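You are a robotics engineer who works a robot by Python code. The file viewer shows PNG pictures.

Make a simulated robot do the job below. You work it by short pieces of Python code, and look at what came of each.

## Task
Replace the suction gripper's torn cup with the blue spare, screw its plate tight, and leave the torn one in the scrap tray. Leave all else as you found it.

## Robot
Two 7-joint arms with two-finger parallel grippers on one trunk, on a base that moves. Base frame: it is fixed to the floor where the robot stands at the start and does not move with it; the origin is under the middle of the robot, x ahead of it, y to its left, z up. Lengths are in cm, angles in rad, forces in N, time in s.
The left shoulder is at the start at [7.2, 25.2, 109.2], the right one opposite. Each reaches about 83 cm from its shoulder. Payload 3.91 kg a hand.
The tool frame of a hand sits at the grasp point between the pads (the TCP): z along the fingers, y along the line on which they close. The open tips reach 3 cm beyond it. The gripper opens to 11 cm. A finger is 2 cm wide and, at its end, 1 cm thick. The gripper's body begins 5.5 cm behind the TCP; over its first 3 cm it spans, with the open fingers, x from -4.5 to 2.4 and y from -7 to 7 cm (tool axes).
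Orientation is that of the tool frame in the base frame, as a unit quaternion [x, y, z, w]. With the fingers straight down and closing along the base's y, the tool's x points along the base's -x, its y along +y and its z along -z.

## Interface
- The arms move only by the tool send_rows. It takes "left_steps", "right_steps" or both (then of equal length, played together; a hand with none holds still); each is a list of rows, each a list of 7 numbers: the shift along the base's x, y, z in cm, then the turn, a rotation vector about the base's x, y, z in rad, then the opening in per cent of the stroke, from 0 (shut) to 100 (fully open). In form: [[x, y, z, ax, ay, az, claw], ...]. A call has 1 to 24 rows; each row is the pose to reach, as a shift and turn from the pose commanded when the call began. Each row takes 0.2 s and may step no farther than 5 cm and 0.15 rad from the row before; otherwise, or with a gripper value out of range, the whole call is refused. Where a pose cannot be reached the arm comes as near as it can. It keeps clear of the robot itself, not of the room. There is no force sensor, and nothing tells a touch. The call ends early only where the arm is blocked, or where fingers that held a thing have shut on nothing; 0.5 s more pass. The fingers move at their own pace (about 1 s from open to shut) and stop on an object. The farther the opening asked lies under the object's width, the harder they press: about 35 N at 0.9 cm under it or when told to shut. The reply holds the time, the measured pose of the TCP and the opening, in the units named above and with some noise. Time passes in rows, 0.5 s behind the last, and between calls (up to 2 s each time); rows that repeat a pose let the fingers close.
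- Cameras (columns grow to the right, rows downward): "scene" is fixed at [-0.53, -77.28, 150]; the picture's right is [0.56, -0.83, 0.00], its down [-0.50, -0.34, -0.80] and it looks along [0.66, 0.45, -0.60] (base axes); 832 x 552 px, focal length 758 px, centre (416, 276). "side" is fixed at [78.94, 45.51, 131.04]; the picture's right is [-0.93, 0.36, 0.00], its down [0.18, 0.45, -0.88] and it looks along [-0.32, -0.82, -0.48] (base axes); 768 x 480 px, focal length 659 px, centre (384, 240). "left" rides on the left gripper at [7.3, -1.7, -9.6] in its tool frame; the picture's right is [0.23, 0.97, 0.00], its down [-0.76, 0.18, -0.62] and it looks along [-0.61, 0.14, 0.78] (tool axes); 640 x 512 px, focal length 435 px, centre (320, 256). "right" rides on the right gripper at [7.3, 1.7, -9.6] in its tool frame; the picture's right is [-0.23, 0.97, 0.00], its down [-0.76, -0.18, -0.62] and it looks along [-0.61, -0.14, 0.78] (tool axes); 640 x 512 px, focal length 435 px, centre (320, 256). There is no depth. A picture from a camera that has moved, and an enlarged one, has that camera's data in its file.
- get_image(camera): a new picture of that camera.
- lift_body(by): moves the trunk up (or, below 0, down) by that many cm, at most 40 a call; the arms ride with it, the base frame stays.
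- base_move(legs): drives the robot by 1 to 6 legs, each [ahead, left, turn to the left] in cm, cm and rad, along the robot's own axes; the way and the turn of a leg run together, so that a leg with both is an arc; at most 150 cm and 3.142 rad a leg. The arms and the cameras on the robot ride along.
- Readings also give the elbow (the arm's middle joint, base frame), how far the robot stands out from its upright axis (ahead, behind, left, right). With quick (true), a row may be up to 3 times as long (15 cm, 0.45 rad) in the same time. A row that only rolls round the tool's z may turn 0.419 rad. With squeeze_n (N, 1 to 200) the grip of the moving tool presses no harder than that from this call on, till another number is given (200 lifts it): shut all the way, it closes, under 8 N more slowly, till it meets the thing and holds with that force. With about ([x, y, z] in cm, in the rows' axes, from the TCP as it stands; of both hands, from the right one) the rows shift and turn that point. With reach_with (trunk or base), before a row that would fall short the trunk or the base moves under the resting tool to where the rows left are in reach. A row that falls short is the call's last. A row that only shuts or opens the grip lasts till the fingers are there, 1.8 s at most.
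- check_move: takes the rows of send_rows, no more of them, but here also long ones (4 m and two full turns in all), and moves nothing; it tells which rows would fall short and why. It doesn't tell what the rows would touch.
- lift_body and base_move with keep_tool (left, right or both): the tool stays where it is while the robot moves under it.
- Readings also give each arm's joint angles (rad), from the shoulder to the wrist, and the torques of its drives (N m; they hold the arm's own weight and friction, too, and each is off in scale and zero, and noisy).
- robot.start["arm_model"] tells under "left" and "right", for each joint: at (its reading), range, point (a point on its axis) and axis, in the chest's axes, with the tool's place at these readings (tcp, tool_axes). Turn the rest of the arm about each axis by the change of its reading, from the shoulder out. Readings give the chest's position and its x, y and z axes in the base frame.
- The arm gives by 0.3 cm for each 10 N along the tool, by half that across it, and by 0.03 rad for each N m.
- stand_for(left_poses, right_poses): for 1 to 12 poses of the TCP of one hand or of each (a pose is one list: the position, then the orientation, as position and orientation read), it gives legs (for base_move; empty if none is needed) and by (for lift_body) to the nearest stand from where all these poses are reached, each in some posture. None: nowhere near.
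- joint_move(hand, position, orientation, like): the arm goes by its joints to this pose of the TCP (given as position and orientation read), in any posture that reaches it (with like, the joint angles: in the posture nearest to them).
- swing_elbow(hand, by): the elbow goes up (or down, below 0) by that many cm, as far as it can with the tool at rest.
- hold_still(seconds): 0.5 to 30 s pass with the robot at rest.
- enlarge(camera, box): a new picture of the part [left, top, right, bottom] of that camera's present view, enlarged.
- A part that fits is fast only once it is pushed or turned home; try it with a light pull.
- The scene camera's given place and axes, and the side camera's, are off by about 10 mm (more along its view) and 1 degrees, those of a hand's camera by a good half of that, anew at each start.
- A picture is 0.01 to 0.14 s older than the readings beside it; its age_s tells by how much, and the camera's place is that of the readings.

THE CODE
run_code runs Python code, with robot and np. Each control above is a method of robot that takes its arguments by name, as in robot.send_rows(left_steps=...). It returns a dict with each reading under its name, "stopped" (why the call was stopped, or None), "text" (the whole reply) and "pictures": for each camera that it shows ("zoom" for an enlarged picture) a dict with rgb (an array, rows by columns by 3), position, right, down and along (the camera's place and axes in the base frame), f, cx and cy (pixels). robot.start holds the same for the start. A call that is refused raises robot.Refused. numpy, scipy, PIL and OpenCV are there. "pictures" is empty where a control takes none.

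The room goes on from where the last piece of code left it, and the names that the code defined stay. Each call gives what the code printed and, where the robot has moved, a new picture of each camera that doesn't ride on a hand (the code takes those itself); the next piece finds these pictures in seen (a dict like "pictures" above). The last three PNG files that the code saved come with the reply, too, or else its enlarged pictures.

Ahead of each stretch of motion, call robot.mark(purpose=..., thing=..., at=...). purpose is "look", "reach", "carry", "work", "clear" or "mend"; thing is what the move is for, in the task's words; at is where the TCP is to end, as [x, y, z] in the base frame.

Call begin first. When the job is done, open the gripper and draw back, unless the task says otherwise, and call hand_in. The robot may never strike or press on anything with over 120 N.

Request:
begin()

```text
The code runs in /workdir/runs/start0.
time_s: 0.0
left_position: [51.26, 7.29, 103.9]
left_orientation: [0.0, 1.0, 0.0, 0.0]
left_gripper_width: 10.99
left_joint angles: [2.354, 0.375, -1.508, 1.571, -1.332, 1.724, -1.918]
left_joint torques: [18.34, 2.54, 9.43, -0.17, 0.08, -0.09, -0.07]
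left_elbow: [38.17, 34.69, 117.6]
right_position: [33.02, -27.8, 113.46]
right_orientation: [0.0, 1.0, 0.0, 0.0]
right_gripper_width: 11.01
right_joint angles: [0.403, 2.222, 0.702, 2.189, -0.752, 1.56, -2.248]
right_joint torques: [6.25, 7.19, 5.54, -5.51, 0.09, 0.03, -0.04]
right_elbow: [12.11, -50.38, 130.51]
trunk travel left (down, up): [-35.7, 15.8]
robot x, y, heading: [-0.08, -0.07, -0.003]
stands out: [56.0, 30.5, 41.1, 58.4]
chest position: [5.51, -0.02, 110.19]
chest axes: [[0.8633, 0.0, -0.5046], [0.0, 1.0, 0.0], [0.5046, 0.0, 0.8633]]
at 0 s; pictures: scene, side
```

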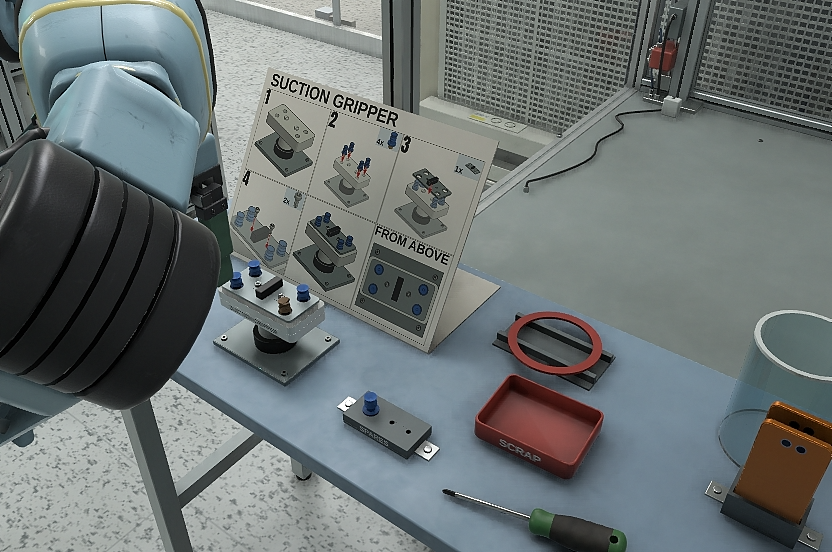

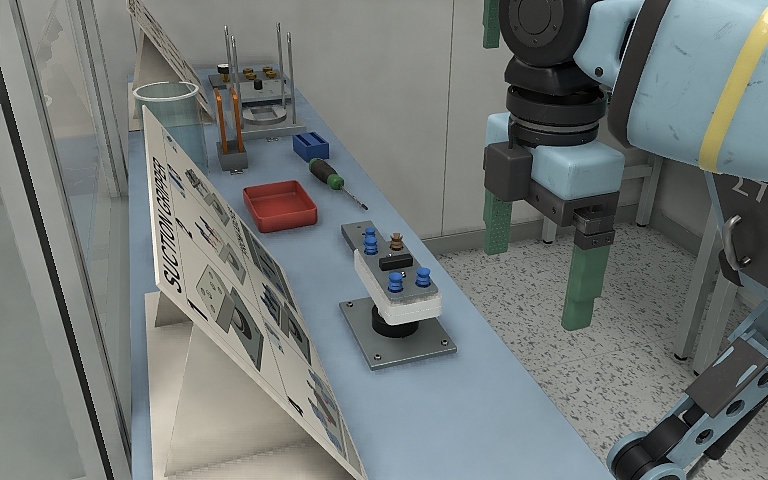

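```python
from PIL import Image
import os
def save(pic,name):
    Image.fromarray(pic['rgb']).save(name)
r=robot.enlarge(camera="scene",box=[220,60,510,360]); save(r['pictures']['zoom'],'a.png')
r=robot.enlarge(camera="scene",box=[200,245,350,395]); save(r['pictures']['zoom'],'b.png')
r=robot.enlarge(camera="side",box=[325,205,475,375]); save(r['pictures']['zoom'],'c.png')
print(r['text'])
print({k:(v if k!='rgb' else v.shape) for k,v in r['pictures']['zoom'].items()})
print(robot.start.keys())
print(robot.start['arm_model'])
```

```text
2.82 times; it has an f, cx and cy of its own
{'position': array([ 78.94,  45.51, 131.04]), 'right': array([-0.931,  0.365,  0.   ]), 'down': array([ 0.1753,  0.4471, -0.8771]), 'along': array([-0.3202, -0.8166, -0.4803]), 'f': 1861.8, 'cx': 338.8, 'cy': 98.8, 'age_s': 0.049, 'rgb': (480, 768, 3)}
dict_keys(['stopped', 'text', 'time_s', 'left_position', 'left_orientation', 'left_gripper_width', 'left_joint angles', 'left_joint torques', 'left_elbow', 'right_position', 'right_orientation', 'right_gripper_width', 'right_joint angles', 'right_joint torques', 'right_elbow', 'trunk travel left (down, up)', 'robot x, y, heading', 'stands out', 'chest position', 'chest axes', 'pictures', 'arm_model'])
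{'left': {'at': [2.35393, 0.37455, -1.50727, 1.57115, -1.33238, 1.72421, -1.91864], 'range': [[-1.15192, 2.96706], [-0.40143, 2.56563], [-2.56563, 2.56563], [0.03491, 2.51327], [-2.86234, 2.86234], [-2.00713, 2.00713], [-3.00197, 3.00197]], 'point': [[2.0, 18.2, 0.0], [2.0, 25.2, 0.0], [8.59, 28.85, 6.55], [24.59, 34.59, 22.76], [28.67, 26.56, 27.7], [33.14, 7.15, 34.02], [35.92, 7.15, 29.27]], 'axis': [[0.0, -1.0, 0.0], [-0.7055, 0.0, 0.7087], [-0.6596, -0.3659, -0.6565], [0.7205, -0.0592, -0.6909], [-0.2137, 0.9289, -0.3024], [0.8111, 0.3413, 0.475], [-0.5054, 0.0002, 0.8629]], 'slides': [False, False, False, False, False, False, False], 'tcp': [42.74, 7.15, 17.62], 'tool_axes': [[-0.8629, -0.0005, -0.5054], [-0.0003, 1.0, -0.0004], [0.5054, -0.0002, -0.8629]]}, 'right': {'at': [0.403, 2.22128, 0.70215, 2.18882, -0.75311, 1.5598, -2.24729], 'range': [[-1.15192, 2.96706], [-0.40143, 2.56563], [-2.56563, 2.56563], [0.03491, 2.51327], [-2.86234, 2.86234], [-2.00713, 2.00713], [-3.00197, 3.00197]], 'point': [[2.0, -18.2, 0.0], [2.0, -25.2, 0.0], [-0.37, -33.15, 5.56], [-4.4, -50.51, 20.86], [1.25, -44.11, 26.57], [12.65, -27.82, 32.98], [15.43, -27.82, 28.23]], 'axis': [[0.0, -1.0, 0.0], [-0.9199, 0.0, -0.3921], [-0.2375, -0.7958, 0.5571], [-0.8324, 0.4623, 0.3056], [0.5457, 0.7799, 0.3066], [-0.6734, 0.6259, -0.3935], [0.5047, 0.0003, -0.8633]], 'slides': [False, False, False, False, False, False, False], 'tcp': [22.24, -27.81, 16.58], 'tool_axes': [[-0.8633, -0.0002, -0.5047], [-0.0003, 1.0, 0.0002], [0.5047, 0.0003, -0.8633]]}}
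at 0 s; pictures: a.png, b.png, c.png
```

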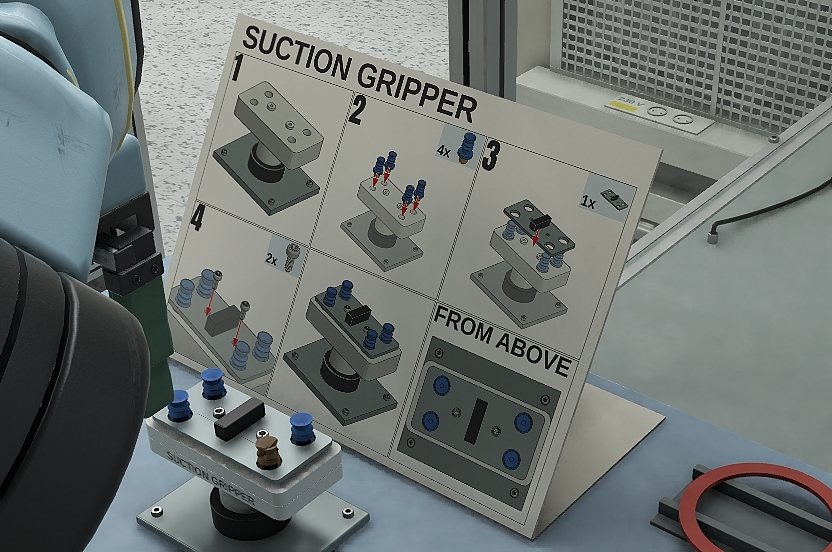

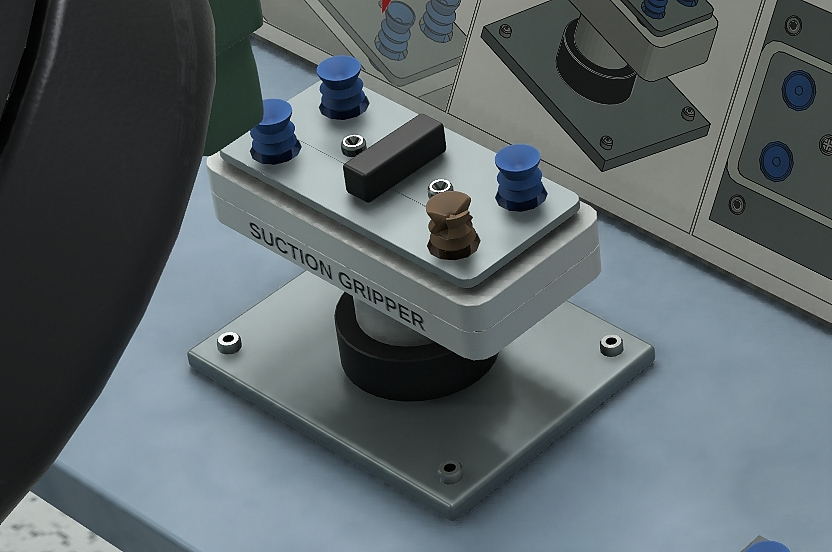

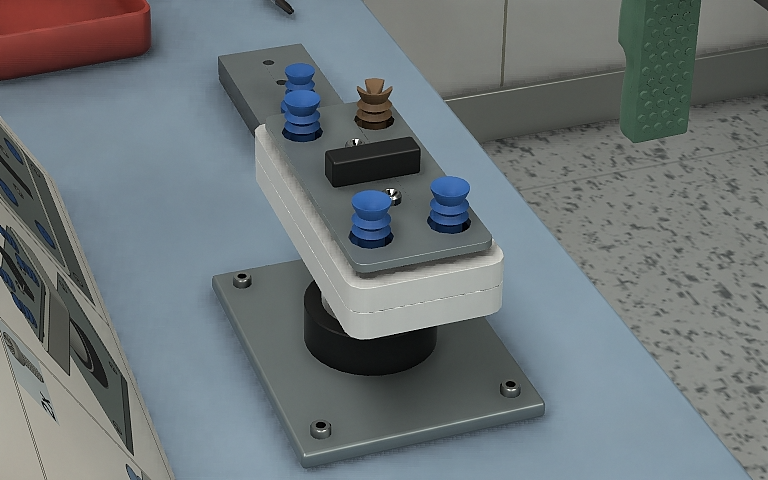

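```python
r=robot.enlarge(camera="scene",box=[245,85,405,215]); save(r['pictures']['zoom'],'a.png')
r=robot.enlarge(camera="scene",box=[375,130,495,245]); save(r['pictures']['zoom'],'b.png')
r=robot.enlarge(camera="scene",box=[225,165,365,290]); save(r['pictures']['zoom'],'c.png')
```

```text
at 0 s; pictures: a.png, b.png, c.png
```

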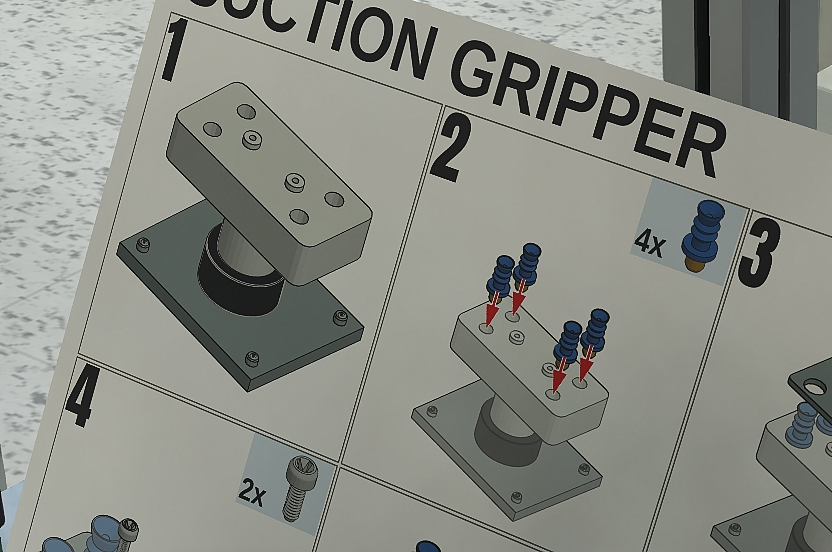

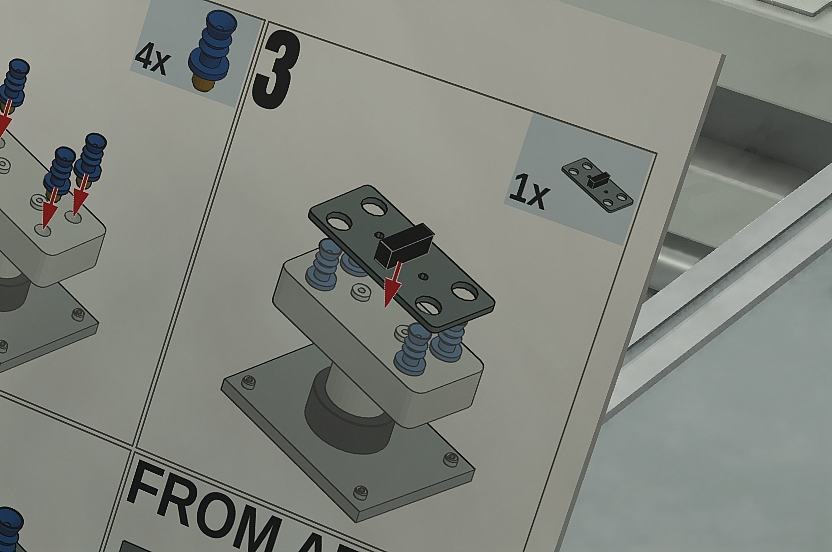

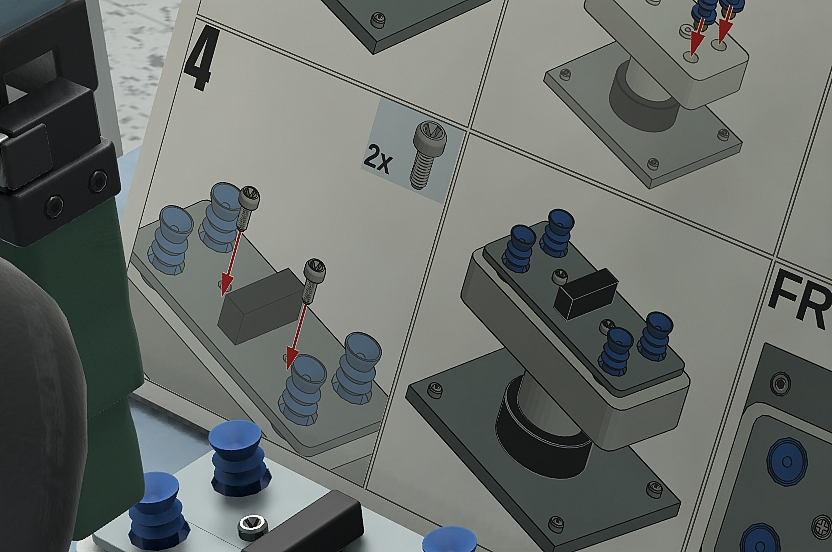

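```python
r=robot.enlarge(camera="scene",box=[345,220,465,345]); save(r['pictures']['zoom'],'a.png')
r=robot.enlarge(camera="scene",box=[325,375,455,470]); save(r['pictures']['zoom'],'b.png')
r=robot.enlarge(camera="scene",box=[430,450,640,552]); save(r['pictures']['zoom'],'c.png')
```

```text
at 0 s; pictures: a.png, b.png, c.png
```

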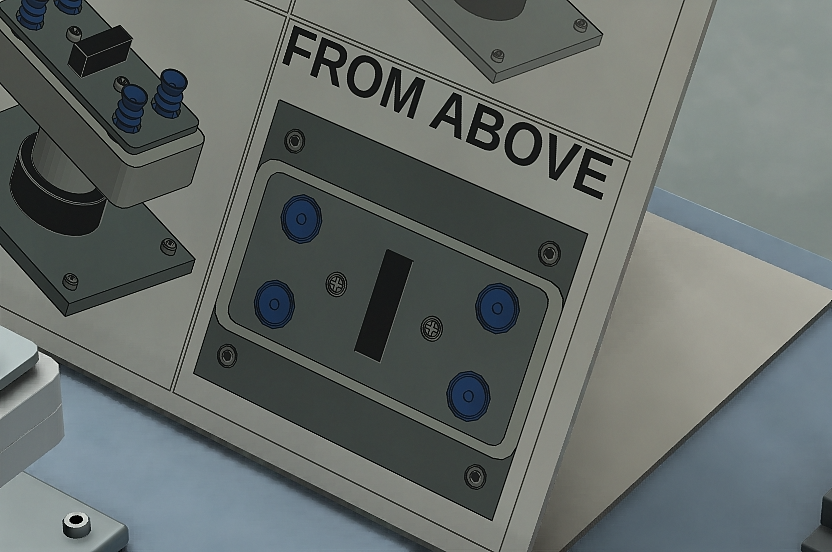

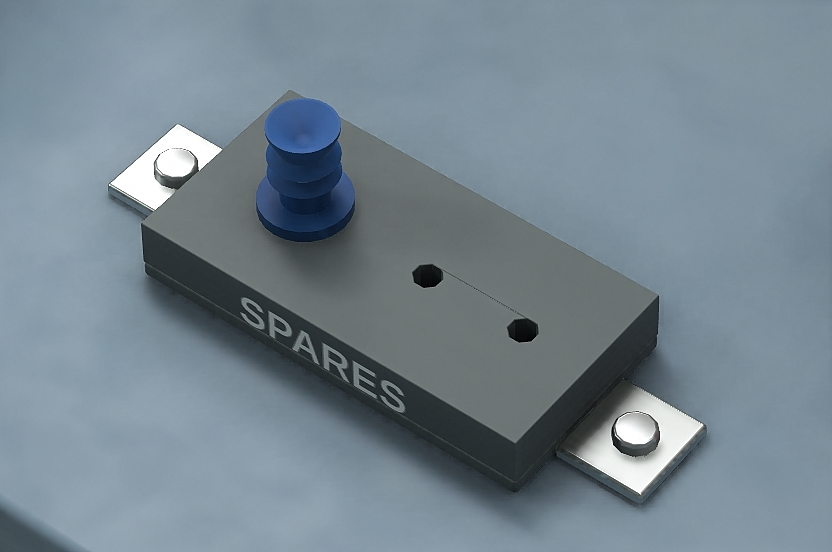

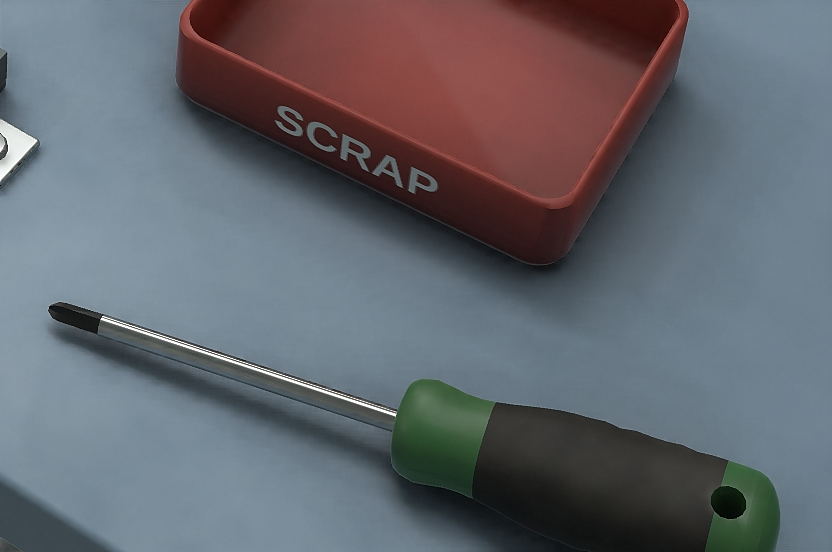

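```python
L0=robot.get_image(camera="left")['pictures']['left']; save(L0,'a.png')
R0=robot.get_image(camera="right")['pictures']['right']; save(R0,'b.png')
r=robot.enlarge(camera="side",box=[230,120,400,245]); save(r['pictures']['zoom'],'c.png')
for p in (L0,R0): print({k:(v if k!='rgb' else v.shape) for k,v in p.items()})
```

```text
{'position': array([ 44.01,   5.36, 113.47]), 'right': array([-0.226 ,  0.9741, -0.0011]), 'down': array([0.7613, 0.1773, 0.6237]), 'along': array([ 0.6077,  0.1401, -0.7817]), 'f': 435.2, 'cx': 320.0, 'cy': 256.0, 'age_s': 0.05, 'rgb': (512, 640, 3)}
{'position': array([ 25.69, -26.11, 122.87]), 'right': array([0.2281, 0.9737, 0.002 ]), 'down': array([ 0.7607, -0.1794,  0.6239]), 'along': array([ 0.6078, -0.1408, -0.7815]), 'f': 435.2, 'cx': 320.0, 'cy': 256.0, 'age_s': 0.029, 'rgb': (512, 640, 3)}
at 0 s; pictures: a.png, b.png, c.png
```

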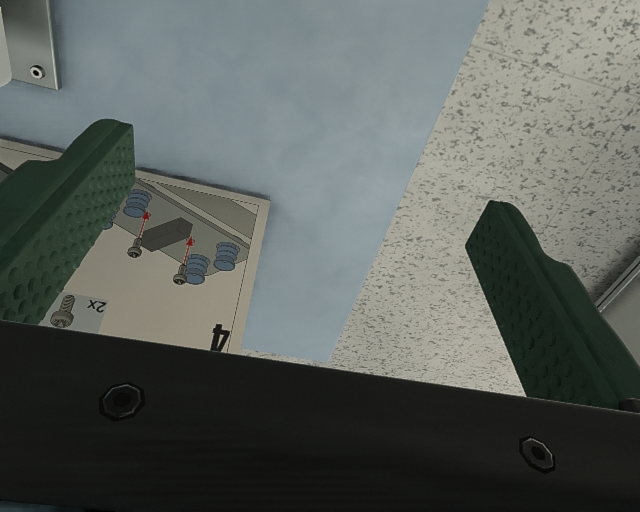

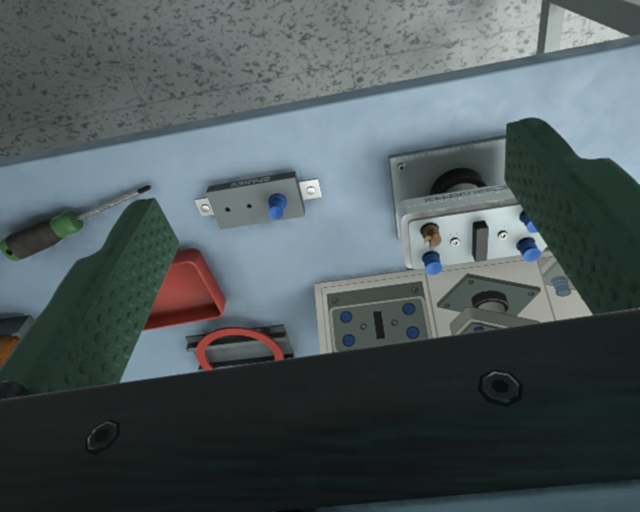

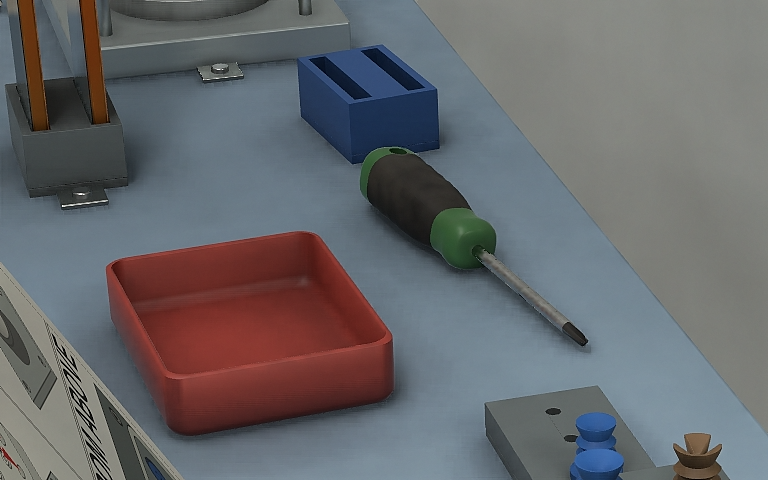

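```python
import cv2, pickle
from scipy.spatial.transform import Rotation as Rot
from scipy.optimize import least_squares
np.set_printoptions(precision=3,suppress=True,linewidth=160)
PICS={}
def snap(cam,name,box=None,fn=None):
    r=robot.get_image(camera=cam) if box is None else robot.enlarge(camera=cam,box=[float(b) for b in box])
    p=dict(r['pictures'][cam if box is None else 'zoom']); p['cam']=cam
    p['read']={k:v for k,v in r.items() if k not in('pictures',)}
    PICS[name]=p
    if fn: save(p,fn)
    return p
p=snap('right','R0a',[385,140,555,290],'a.png'); print(p['read'])
p=snap('right','R0b',[185,150,330,250],'b.png')
p=snap('right','R0c',[0,160,160,280],'c.png')
for k in ('scene','side'): print({kk:v for kk,v in robot.start['pictures'][k].items() if kk!='rgb'})
```

```text
{'stopped': None, 'text': '3.41 times; it has an f, cx and cy of its own', '3.41 times; it has an f, cx and cy of its own': ''}
{'position': array([ -0.53, -77.28, 150.  ]), 'right': array([ 0.563, -0.827,  0.   ]), 'down': array([-0.497, -0.338, -0.799]), 'along': array([ 0.661,  0.45 , -0.601]), 'f': 758.3, 'cx': 416.0, 'cy': 276.0, 'age_s': 0.046}
{'position': array([ 78.94,  45.51, 131.04]), 'right': array([-0.931,  0.365,  0.   ]), 'down': array([ 0.175,  0.447, -0.877]), 'along': array([-0.32 , -0.817, -0.48 ]), 'f': 659.4, 'cx': 384.0, 'cy': 240.0, 'age_s': 0.049}
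at 0 s; pictures: a.png, b.png, c.png
```

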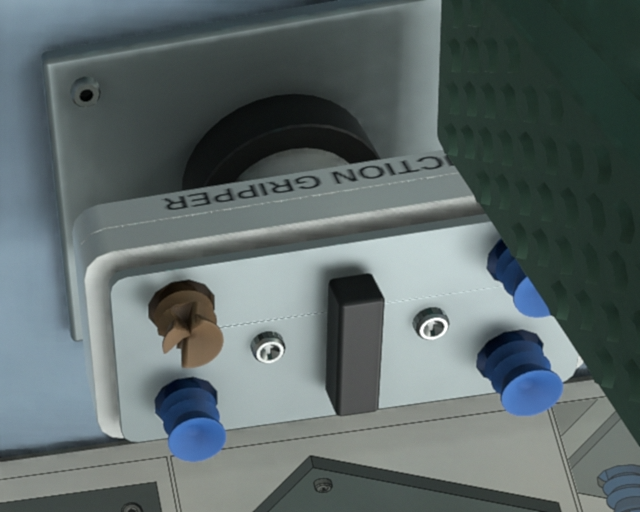

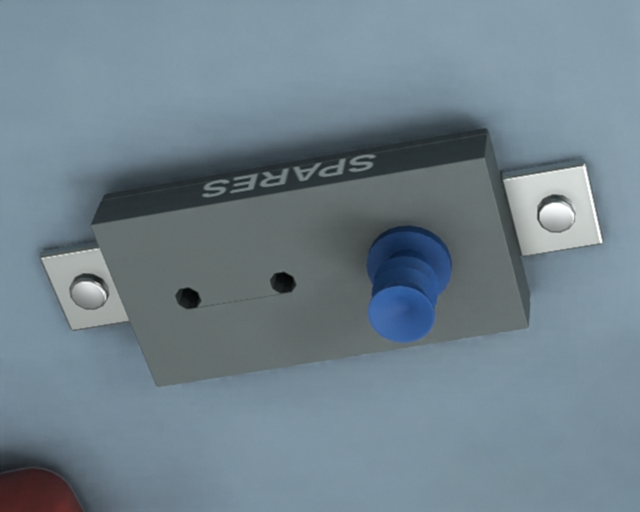

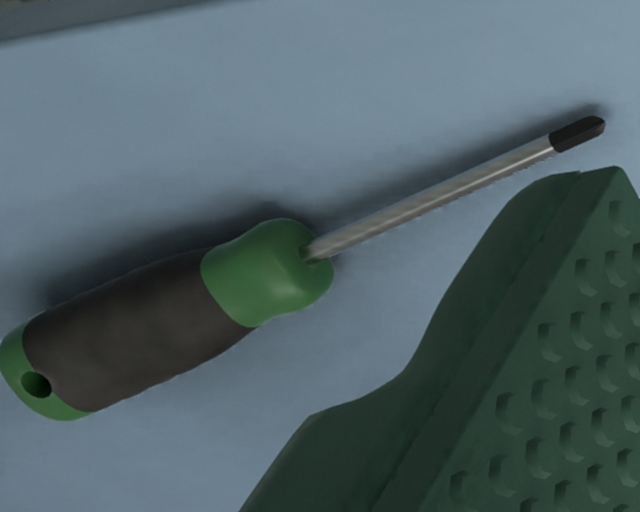

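```python
snap('scene','Sa',[200,245,350,395]); snap('side','Da',[325,205,475,375]); snap('scene','Sb',[325,375,455,470]); snap('scene','Sc',[430,450,640,552]); snap('side','Dc',[230,120,400,245])
snap('left','L0'); snap('right','R0'); snap('scene','S0'); snap('side','D0')
def Rcam(p):
    M=np.array([p['right'],p['down'],p['along']]).T
    u,s,vt=np.linalg.svd(M); return u@vt
CORR={c:np.zeros(6) for c in('scene','side','left','right')}
def campose(p,corr=None):
    c=(corr or CORR)[p['cam']]
    R=Rcam(p); return np.array(p['position'])+R@c[:3], R@Rot.from_rotvec(c[3:]).as_matrix()
def proj(p,X,corr=None):
    if isinstance(p,str): p=PICS[p]
    C,R=campose(p,corr); q=(np.asarray(X,float)-C)@R
    return np.stack([p['cx']+p['f']*q[...,0]/q[...,2],p['cy']+p['f']*q[...,1]/q[...,2]],-1)
def ray(p,uv,corr=None):
    if isinstance(p,str): p=PICS[p]
    C,R=campose(p,corr); d=R@np.array([(uv[0]-p['cx'])/p['f'],(uv[1]-p['cy'])/p['f'],1]); return C,d/np.linalg.norm(d)
def onz(p,uv,z):
    C,d=ray(p,uv); return C+d*(z-C[2])/d[2]
def tri(obs):
    A=np.zeros((3,3));b=np.zeros(3)
    for n,uv in obs.items():
        C,d=ray(n,uv);M=np.eye(3)-np.outer(d,d);A+=M;b+=M@C
    return np.linalg.solve(A,b)
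OBS={
'sA':{'Sa':(440,186),'Da':(355,142),'R0a':(268,350)},
'sB':{'Sa':(353,142),'Da':(391,193),'R0a':(432,326)},
'c1':{'Sa':(271,110),'Da':(450,186)},
'c2':{'Sa':(339,68),'Da':(371,200),'R0a':(531,392)},
'c3':{'Sa':(518,157),'Da':(301,98),'R0a':(196,439)},
'b1':{'Sa':(229,339),'Da':(510,385)},
'b2':{'Sa':(450,468),'R0a':(86,95)},
'b3':{'Sa':(611,342),'Da':(241,277)},
'b4':{'Da':(320,426),'L0':(37,72)},
'h1':{'Sb':(522,330),'Da':(268,62),'R0b':(188,298)},
'h2':{'Sb':(427,276),'Da':(281,82),'R0b':(283,283)},
'sp':{'Sb':(303,125),'Da':(299,70),'R0b':(401,314)},
'k1':{'Sb':(636,429),'R0b':(89,293)},
'k2':{'Sb':(176,163),'R0b':(557,215)},
'q1':{'Sb':(517,443),'R0b':(92,224),'Da':(301,44)},
'q2':{'Sb':(659,296),'R0b':(158,386),'Da':(218,56)},
'q3':{'Sb':(141,223),'R0b':(485,157)},
'q4':{'Sb':(290,90),'R0b':(529,328)},
'tip':{'Sc':(49,310),'Dc':(586,343),'R0c':(605,124)},
'neck':{'Sc':(397,420),'Dc':(480,254),'R0c':(308,252)},
'hole':{'Sc':(728,501),'Dc':(398,151),'R0c':(36,384)},
}
def bundle(OBS,verbose=True):
    names=list(OBS); cams=list(CORR)
    x0=np.concatenate([CORR[c] for c in cams]+[tri(OBS[n]) for n in names])
    def un(x): return {c:x[6*i:6*i+6] for i,c in enumerate(cams)},{n:x[24+3*i:27+3*i] for i,n in enumerate(names)}
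    def f(x):
        co,P=un(x); r=[]
        for c in cams:
            s=1 if c in('scene','side') else .55
            r+=list(co[c]/(s*np.array([.6,.6,1,.01,.01,.01])))
        for n in names:
            for pn,uv in OBS[n].items():
                p=PICS[pn]; r+=list((proj(p,P[n],co)-uv)/1.5)
        return np.array(r)
    s=least_squares(f,x0); co,P=un(s.x); CORR.update(co)
    if verbose:
        print(co)
        for n in names: print(n,P[n],{pn:tuple(np.round(proj(pn,P[n])-uv,1).tolist()) for pn,uv in OBS[n].items()})
    return P
P=bundle(OBS)
```

```text
{'scene': array([-0.279,  0.283, -0.741,  0.011, -0.003, -0.002]), 'side': array([-0.022,  0.221,  0.766, -0.002,  0.   , -0.007]), 'left': array([ 0.042, -0.033,  0.037,  0.   ,  0.   ,  0.   ]), 'right': array([ 0.04 ,  0.23 , -0.022,  0.   , -0.002, -0.001])}
sA [ 52.724 -19.345  90.184] {'Sa': (0.1, 0.6), 'Da': (0.4, -0.0), 'R0a': (0.3, 0.5)}
sB [ 52.9   -14.965  90.174] {'Sa': (-0.3, 0.0), 'Da': (-0.3, 0.0), 'R0a': (-0.1, 0.0)}
c1 [ 51.38  -12.634  91.534] {'Sa': (-0.9, 0.4), 'Da': (-1.1, -0.3)}
c2 [ 54.695 -12.753  91.507] {'Sa': (-0.5, -0.3), 'Da': (0.0, 0.3), 'R0a': (-0.4, 0.1)}
c3 [ 54.353 -21.684  91.464] {'Sa': (0.2, 0.2), 'Da': (0.1, -0.2), 'R0a': (0.2, 0.1)}
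b1 [ 48.823 -11.194  81.925] {'Sa': (0.1, -0.0), 'Da': (0.1, 0.0)}
b2 [ 48.342 -22.663  81.88 ] {'Sa': (-0.1, 0.1), 'R0a': (-0.0, 0.1)}
b3 [ 56.834 -22.973  81.837] {'Sa': (0.5, -0.3), 'Da': (0.6, 0.2)}
b4 [ 57.164 -11.888  81.592] {'Da': (-0.0, -0.0), 'L0': (0.1, -0.0)}
h1 [ 48.83  -41.975  82.229] {'Sb': (0.5, -0.3), 'Da': (0.8, 0.1), 'R0b': (0.1, -0.4)}
h2 [ 48.942 -39.512  82.225] {'Sb': (0.8, -0.7), 'Da': (0.8, 0.1), 'R0b': (0.1, -0.9)}
sp [ 49.08  -36.288  84.616] {'Sb': (0.2, 0.3), 'Da': (0.6, -0.3), 'R0b': (0.3, 0.3)}
k1 [ 48.736 -44.824  81.157] {'Sb': (-0.2, 0.3), 'R0b': (0.0, 0.5)}
k2 [ 49.228 -32.576  81.213] {'Sb': (-0.4, 0.5), 'R0b': (0.0, 0.7)}
q1 [ 46.364 -43.545  82.158] {'Sb': (-0.7, 0.6), 'R0b': (-0.1, 1.0), 'Da': (-0.4, 0.1)}
q2 [ 51.225 -43.729  82.165] {'Sb': (0.2, -0.4), 'R0b': (-0.3, -0.4), 'Da': (0.2, 0.5)}
q3 [ 46.733 -33.705  82.221] {'Sb': (-0.1, 0.2), 'R0b': (-0.0, 0.3)}
q4 [ 51.643 -33.89   82.2  ] {'Sb': (0.5, -0.7), 'R0b': (-0.0, -1.0)}
tip [ 44.737 -49.476  81.14 ] {'Sc': (1.1, -2.2), 'Dc': (-0.7, 0.6), 'R0c': (-0.7, -2.6)}
neck [ 46.49  -59.359  81.666] {'Sc': (-1.4, 1.9), 'Dc': (-1.7, -1.7), 'R0c': (0.6, 1.1)}
hole [ 47.764 -67.958  83.659] {'Sc': (0.0, 0.1), 'Dc': (0.9, 0.8), 'R0c': (-0.1, 0.7)}
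at 0 s; pictures: 019_zoom.png, 020_zoom.png, 021_zoom.png
```

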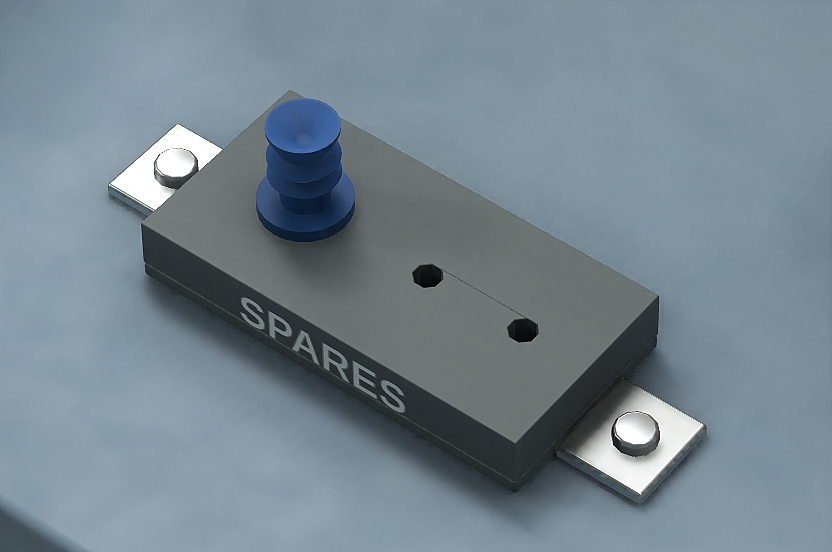

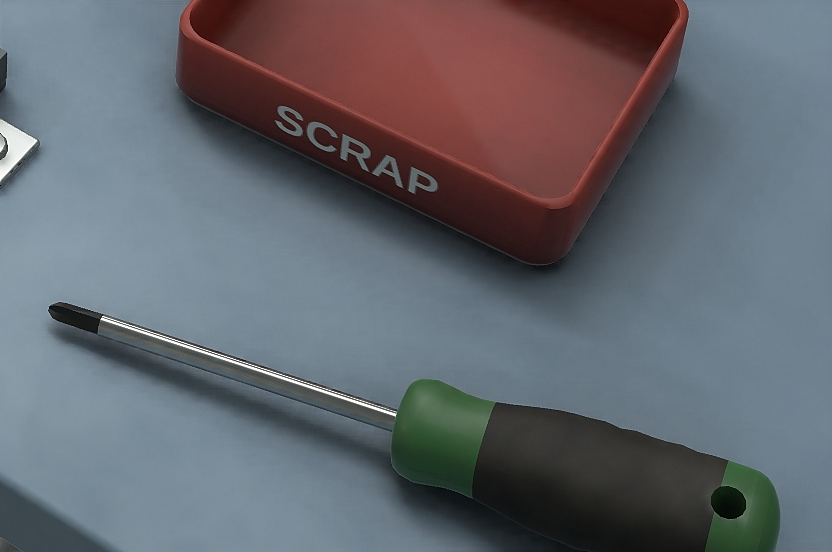

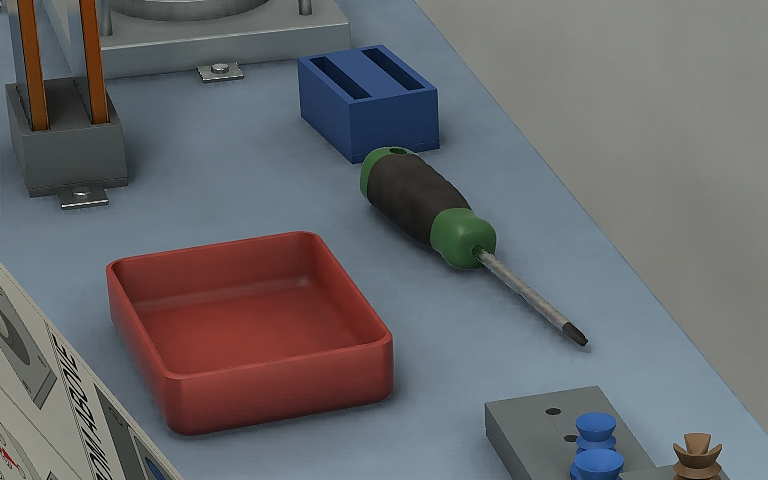

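```python
for i in range(4):
    p=robot.get_image(camera='right')['pictures']['right']; print(p['position'],p['right'],p['along'])
def quat(xa,za):
    za=np.array(za,float);za/=np.linalg.norm(za);xa=np.array(xa,float);xa-=za*(xa@za);xa/=np.linalg.norm(xa)
    return Rot.from_matrix(np.array([xa,np.cross(za,xa),za]).T)
def down(yaw): return Rot.from_rotvec([0,0,yaw])*Rot.from_quat([0,1,0,0])
def pose(p,R): return [float(v) for v in p]+[float(v) for v in R.as_quat()]
lp=[pose([52.7,-19.3,108],down(a)) for a in(0,1.5,3,-1.5)]+[pose([44,-28,112],down(0))]
rp=[pose([47,-62,84],down(-1.4)),pose([52.9,-15,93],down(1.57)),pose([52.9,-15,100],down(0)),pose([57,-52,86],down(0)),pose([44,-28,105],quat([0,0,-1],[.5,.87,0]))]
print(robot.stand_for(left_poses=lp,right_poses=rp)['text'])
# other things
T=80.5
for n,uv in dict(tr1=(512,375),tr2=(604,415),tr3=(571,466),tr4=(474,418)).items(): print(n,onz('S0',uv,83))
for n,uv in dict(sh1=(430,352),sh2=(500,287),edge1=(180,372),edge2=(455,548)).items(): print(n,onz('S0',uv,T))
print('sheet top',tri({'S0':(498,141),'D0':(144,106)}),tri({'S0':(268,67),'D0':(158,287)}))
p=snap('side','Dd',[295,145,380,220],'a.png')
p=snap('right','R0d',[0,185,106,275],'b.png')
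```

```text
[ 25.69 -26.11 122.87] [0.228 0.974 0.002] [ 0.608 -0.141 -0.781]
[ 25.69 -26.11 122.87] [0.228 0.974 0.002] [ 0.608 -0.141 -0.781]
[ 25.69 -26.11 122.87] [0.228 0.974 0.002] [ 0.608 -0.141 -0.781]
[ 25.69 -26.11 122.87] [0.228 0.974 0.002] [ 0.608 -0.141 -0.781]
legs: [[15.0, -7.5, 0.0], [0.0, 0.0, -0.262]]
by: 10.0
tr1 [ 63.526 -47.798  83.   ]
tr2 [ 63.694 -60.201  83.   ]
tr3 [ 54.391 -60.249  83.   ]
tr4 [ 54.467 -47.602  83.   ]
sh1 [ 63.578 -35.281  80.5  ]
sh2 [ 81.869 -35.93   80.5  ]
edge1 [ 41.563 -10.144  80.5  ]
edge2 [ 39.723 -54.257  80.5  ]
sheet top [ 77.589 -36.058 106.628] [ 79.311   5.628 106.848]
at 0 s; pictures: scene, side, a.png, b.png
```

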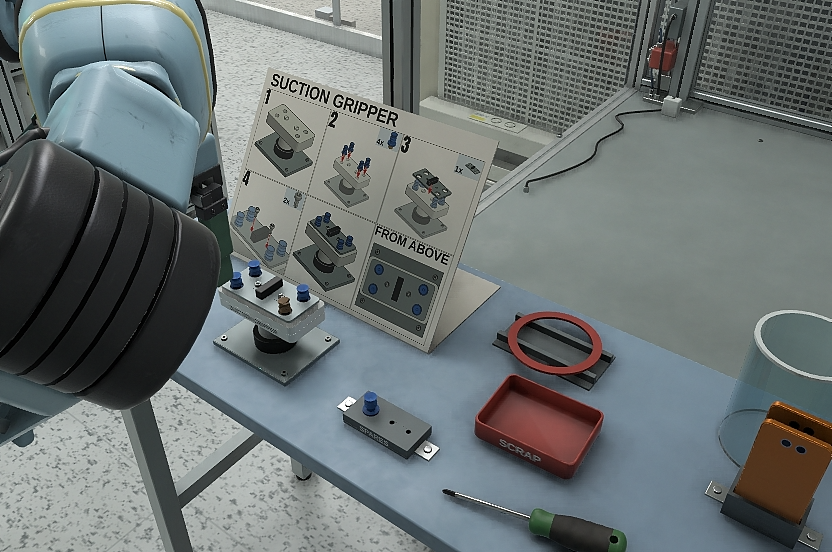

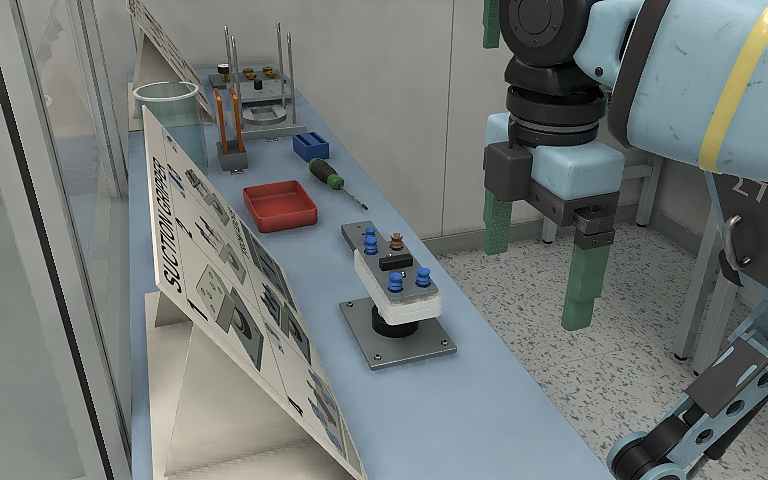

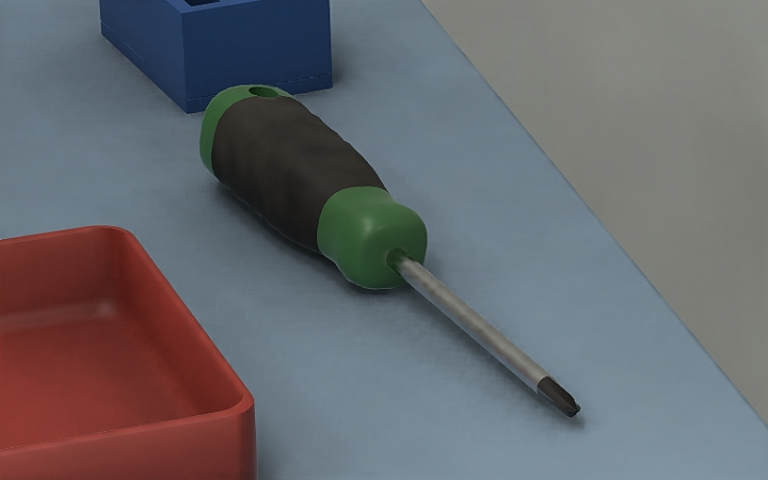

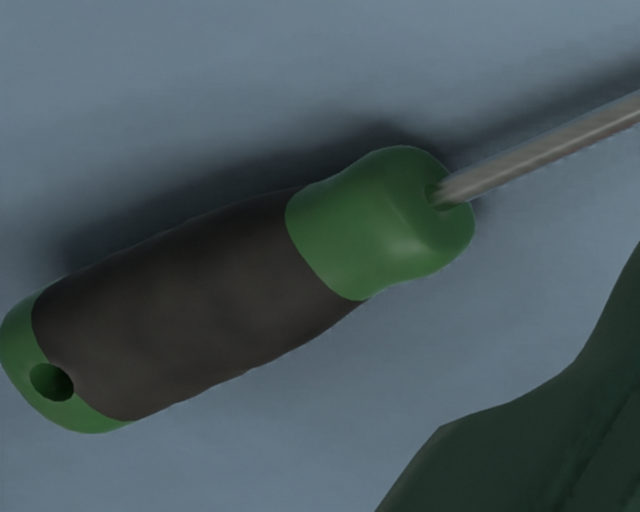

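```python
CMD={'left':[np.array([51.3,7.2,103.9]),down(0),100.],'right':[np.array([33.05,-27.8,113.4]),down(0),100.]}
LAST=robot.start
def row(h,p,R,g):
    return [float(v) for v in np.array(p)-CMD[h][0]]+[float(v) for v in (R*CMD[h][1].inv()).as_rotvec()]+[float(g)]
sh=np.array([4,-20,0.])
az=np.radians(55)
Rh=quat([0,0,-1],[np.cos(az),np.sin(az),0])
rr=[([46.9,-61.6,94],down(-1.39)),([46.9,-61.6,84],down(-1.39)),([46.9,-58,98],down(-1.39)),([49,-30,105],Rh),([49,-30,105],Rh)]
for ly in (az-np.pi,az,az-np.pi/2):
    ll=[(CMD['left'][0]+sh,down(0))]*2+[([53,-12,112],down(ly/2)),([49,-30,119],down(ly)),([50.2,-28.3,110.3],down(ly))]
    r=robot.check_move(right_steps=[row('right',np.array(p)-sh,R,30) for p,R in rr],left_steps=[row('left',np.array(p)-sh,R,50) for p,R in ll])
    print(ly,r['text'])
print(r.keys())
```

```text
-2.181661564992912 left hand would fall short: row 4, 5 (row 4: joint 6, 7 at its end (1 is at the shoulder); short by 17.9 cm and 1.012 rad; another posture of the arm reaches the last pose; with reach_with the robot looks for a place from which the rows are in reach)
right hand would fall short: row 4, 5 (row 4: joint 4 at its end (1 is at the shoulder); short by 16.0 cm and 1.484 rad; another posture of the arm reaches the last pose; with reach_with the robot looks for a place from which the rows are in reach)
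0.9599310885968813 right hand would fall short: row 4, 5 (row 4: joint 4 at its end (1 is at the shoulder); short by 16.0 cm and 1.484 rad; another posture of the arm reaches the last pose; with reach_with the robot looks for a place from which the rows are in reach)
-0.6108652381980153 right hand would fall short: row 4, 5 (row 4: joint 4 at its end (1 is at the shoulder); short by 16.1 cm and 1.484 rad; another posture of the arm reaches the last pose; with reach_with the robot looks for a place from which the rows are in reach)
dict_keys(['stopped', 'text', 'right hand would fall short', 'pictures'])
at 0 s; pictures: scene, side
```

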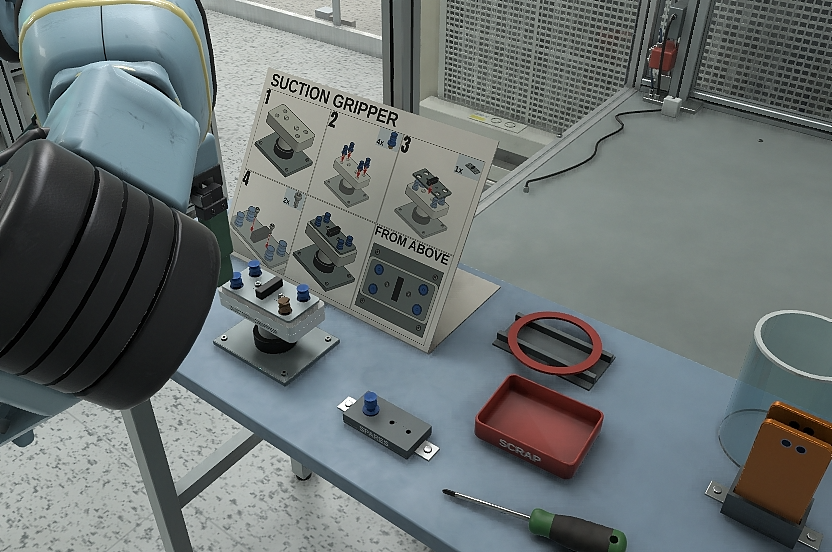

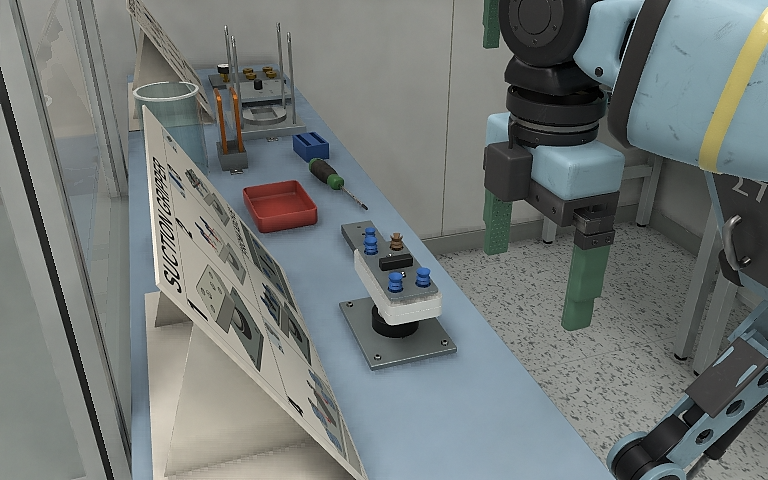

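```python
AM=robot.start['arm_model']
def fk(h,q,chest=None):
    m=AM[h]; R=np.eye(3); t=np.zeros(3); pts=[];axs=[]
    for i in range(7):
        a=np.array(m['axis'][i]);a/=np.linalg.norm(a);p=np.array(m['point'][i])
        pts.append(R@p+t);axs.append(R@a)
        Ri=Rot.from_rotvec(a*(q[i]-m['at'][i])).as_matrix()
        t=R@(p-Ri@p)+t;R=R@Ri
    tcp=R@np.array(m['tcp'])+t; Rt=R@Rot.from_matrix(np.array(m['tool_axes']).T).as_matrix()
    cp,cR=chest if chest is not None else (np.array(LAST['chest position']),Rot.from_matrix(np.array(LAST['chest axes']).T).as_matrix())
    return cp+cR@tcp,Rot.from_matrix(cR@Rt),np.array(pts)@cR.T+cp,np.array(axs)@cR.T
def ik(h,q,p,R,chest=None,it=30):
    q=np.array(q,float);rg=np.array(AM[h]['range']);mid=rg.mean(1);hw=(rg[:,1]-rg[:,0])/2
    for k in range(it):
        t,Rt,pts,axs=fk(h,q,chest)
        e=np.r_[(p-t)/30,(R*Rt.inv()).as_rotvec()]
        J=np.r_[np.cross(axs,t-pts).T/30,axs.T]
        Ji=J.T@np.linalg.inv(J@J.T+1e-4*np.eye(6))
        g=-((q-mid)/hw)**5*.05*(k<5)
        q=np.clip(q+Ji@e+(np.eye(7)-Ji@J)@g,rg[:,0],rg[:,1])
        if k>5 and np.linalg.norm(e)<1e-4:break
    return q,np.linalg.norm(e)
def simpath(h,q,wps,chest=None):
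    p0,R0_,_,_=fk(h,q,chest)
    for p,R in wps:
        p=np.array(p,float);rv=(R*R0_.inv()).as_rotvec();n=int(max(np.linalg.norm(p-p0)/4,np.linalg.norm(rv)/.14))+1;em=0
        for s in np.arange(1,n+1)/n:
            q,e=ik(h,q,p0+(p-p0)*s,Rot.from_rotvec(rv*s)*R0_,chest);em=max(em,e)
        p0,R0_=p,R
        print(h,p,'q',np.round(q,2),'err %.3f'%em,'elbow',np.round(fk(h,q,chest)[2][3]))
    return q
cR=Rot.from_matrix(np.array(LAST['chest axes']).T).as_matrix()
for sh in ([2,-20,0],[2,-22,10]):
  ch=(np.array(LAST['chest position'])+sh,cR)
  for azd in(70,90):
    az=np.radians(azd);Rh=quat([0,0,-1],[np.cos(az),np.sin(az),0])
    print(sh,azd)
    simpath('right',AM['right']['at'],[([46.9,-61.6,94],down(-1.39)),([46.9,-61.6,84],down(-1.39)),([46.9,-58,94],down(-1.39)),([49,-30,103],Rh),([49,-40,103],Rh),([50,-45,100],down(-1.6)),([52.9,-15,93],down(-1.6))],ch)
  simpath('left',AM['left']['at'],[([49,-30,117],down(1.5)),([49,-30,108],down(1.5)),([52.7,-19,108],down(1.5)),([52.7,-19,108],down(3)),([52.7,-19,108],down(4.5))],ch)
```

```text
[2, -20, 0] 70
right [ 46.9 -61.6  94. ] q [ 0.04  2.14  0.27  1.94 -1.17  1.16 -1.25] err 0.000 elbow [ 20. -73. 124.]
right [ 46.9 -61.6  84. ] q [-0.23  2.14  0.29  1.93 -1.32  0.93 -1.18] err 0.000 elbow [ 24. -73. 121.]
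right [ 46.9 -58.   94. ] q [-0.02  2.17  0.37  1.99 -1.18  1.15 -1.14] err 0.000 elbow [ 22. -72. 124.]
right [ 49. -30. 103.] q [-1.15  2.02  1.5   2.22 -2.51 -0.16 -2.36] err 0.348 elbow [ 26. -74. 107.]
right [ 49. -40. 103.] q [-0.66  1.82  0.93  2.14 -2.67 -0.5  -2.17] err 0.000 elbow [ 20. -77. 112.]
right [ 50. -45. 100.] q [-0.45  2.3   1.11  1.91 -1.21  1.45 -0.59] err 0.008 elbow [ 30. -68. 122.]
right [ 52.9 -15.   93. ] q [-0.97  2.57  1.57  1.61 -1.5   1.57 -0.07] err 0.823 elbow [ 39. -61. 111.]
[2, -20, 0] 90
right [ 46.9 -61.6  94. ] q [ 0.04  2.14  0.27  1.94 -1.17  1.16 -1.25] err 0.000 elbow [ 20. -73. 124.]
right [ 46.9 -61.6  84. ] q [-0.23  2.14  0.29  1.93 -1.32  0.93 -1.18] err 0.000 elbow [ 24. -73. 121.]
right [ 46.9 -58.   94. ] q [-0.02  2.17  0.37  1.99 -1.18  1.15 -1.14] err 0.000 elbow [ 22. -72. 124.]
right [ 49. -30. 103.] q [-0.66  2.23  0.88  1.97 -2.52 -0.73 -2.25] err 0.000 elbow [ 30. -70. 116.]
right [ 49. -40. 103.] q [-0.45  2.09  0.6   1.88 -2.64 -1.   -2.17] err 0.000 elbow [ 26. -73. 117.]
right [ 50. -45. 100.] q [-0.51  2.57  0.82  0.85 -2.86 -2.01 -3.  ] err 1.849 elbow [ 35. -61. 122.]
right [ 52.9 -15.   93. ] q [-0.7   2.57  1.05  0.9  -2.86 -2.01 -3.  ] err 2.128 elbow [ 37. -61. 118.]
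left [ 49. -30. 117.] q [ 2.69 -0.17 -1.57  0.97 -1.02  1.81 -0.44] err 0.000 elbow [ 36.  -3. 127.]
left [ 49. -30. 108.] q [ 2.56 -0.1  -1.62  1.21 -1.11  1.64 -0.32] err 0.000 elbow [ 39.  -1. 124.]
left [ 52.7 -19.  108. ] q [ 2.53  0.19 -1.63  1.4  -1.16  1.66 -0.43] err 0.000 elbow [ 39.   9. 123.]
left [ 52.7 -19.  108. ] q [ 2.58  0.19 -1.7   1.4  -1.11  1.62  1.05] err 0.000 elbow [ 39.   8. 124.]
left [ 52.7 -19.  108. ] q [ 2.61  0.18 -1.75  1.4  -1.06  1.59  2.53] err 0.000 elbow [ 38.   8. 125.]
[2, -22, 10] 70
right [ 46.9 -61.6  94. ] q [-0.26  2.18  0.32  1.96 -1.33  0.92 -1.11] err 0.000 elbow [ 25. -74. 131.]
right [ 46.9 -61.6  84. ] q [-0.58  2.24  0.37  1.85 -1.46  0.71 -1.03] err 0.000 elbow [ 30. -73. 126.]
right [ 46.9 -58.   94. ] q [-0.33  2.21  0.42  2.   -1.37  0.93 -0.99] err 0.000 elbow [ 27. -73. 131.]
right [ 49. -30. 103.] q [ 1.52  1.   -1.42  2.1  -2.71 -0.18 -2.45] err 0.692 elbow [ 27. -74. 108.]
right [ 49. -40. 103.] q [ 1.74  1.24 -1.68  2.05 -2.73 -0.49 -2.36] err 0.000 elbow [ 22. -78. 114.]
right [ 50. -45. 100.] q [ 1.58  0.74 -0.9   1.95 -1.83  1.97 -0.51] err 0.000 elbow [ 33. -68. 108.]
right [ 52.9 -15.   93. ] q [ 1.87 -0.01 -1.47  1.29 -1.82  1.6  -0.25] err 0.000 elbow [ 42. -44. 112.]
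[2, -22, 10] 90
right [ 46.9 -61.6  94. ] q [-0.26  2.18  0.32  1.96 -1.33  0.92 -1.11] err 0.000 elbow [ 25. -74. 131.]
right [ 46.9 -61.6  84. ] q [-0.58  2.24  0.37  1.85 -1.46  0.71 -1.03] err 0.000 elbow [ 30. -73. 126.]
right [ 46.9 -58.   94. ] q [-0.33  2.21  0.42  2.   -1.37  0.93 -0.99] err 0.000 elbow [ 27. -73. 131.]
right [ 49. -30. 103.] q [ 0.87  0.39 -0.28  1.87 -1.26  1.21  2.1 ] err 0.816 elbow [ 22. -59.  91.]
right [ 49. -40. 103.] q [ 0.83  0.57 -0.14  1.8  -1.03  1.33  1.99] err 0.000 elbow [ 20. -65.  93.]
right [ 50. -45. 100.] q [ 2.03  0.87 -1.5   1.96 -1.6   1.61 -0.46] err 0.001 elbow [ 33. -71. 118.]
right [ 52.9 -15.   93. ] q [ 1.99 -0.01 -1.65  1.29 -1.65  1.47 -0.23] err 0.000 elbow [ 42. -44. 115.]
left [ 49. -30. 117.] q [ 2.53 -0.03 -1.62  1.31 -1.14  1.63 -0.3 ] err 0.000 elbow [ 39.  -1. 133.]
left [ 49. -30. 108.] q [ 2.39 -0.01 -1.69  1.43 -1.26  1.49 -0.24] err 0.000 elbow [ 41.  -0. 128.]
left [ 52.7 -19.  108. ] q [ 2.38  0.28 -1.7   1.58 -1.3   1.52 -0.37] err 0.000 elbow [ 41.  10. 128.]
left [ 52.7 -19.  108. ] q [ 2.4   0.28 -1.73  1.58 -1.29  1.5   1.13] err 0.000 elbow [ 41.   9. 128.]
left [ 52.7 -19.  108. ] q [ 2.43  0.27 -1.77  1.58 -1.25  1.47  2.62] err 0.000 elbow [ 41.   9. 129.]
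at 0 s; pictures: none, as the robot has not moved
```

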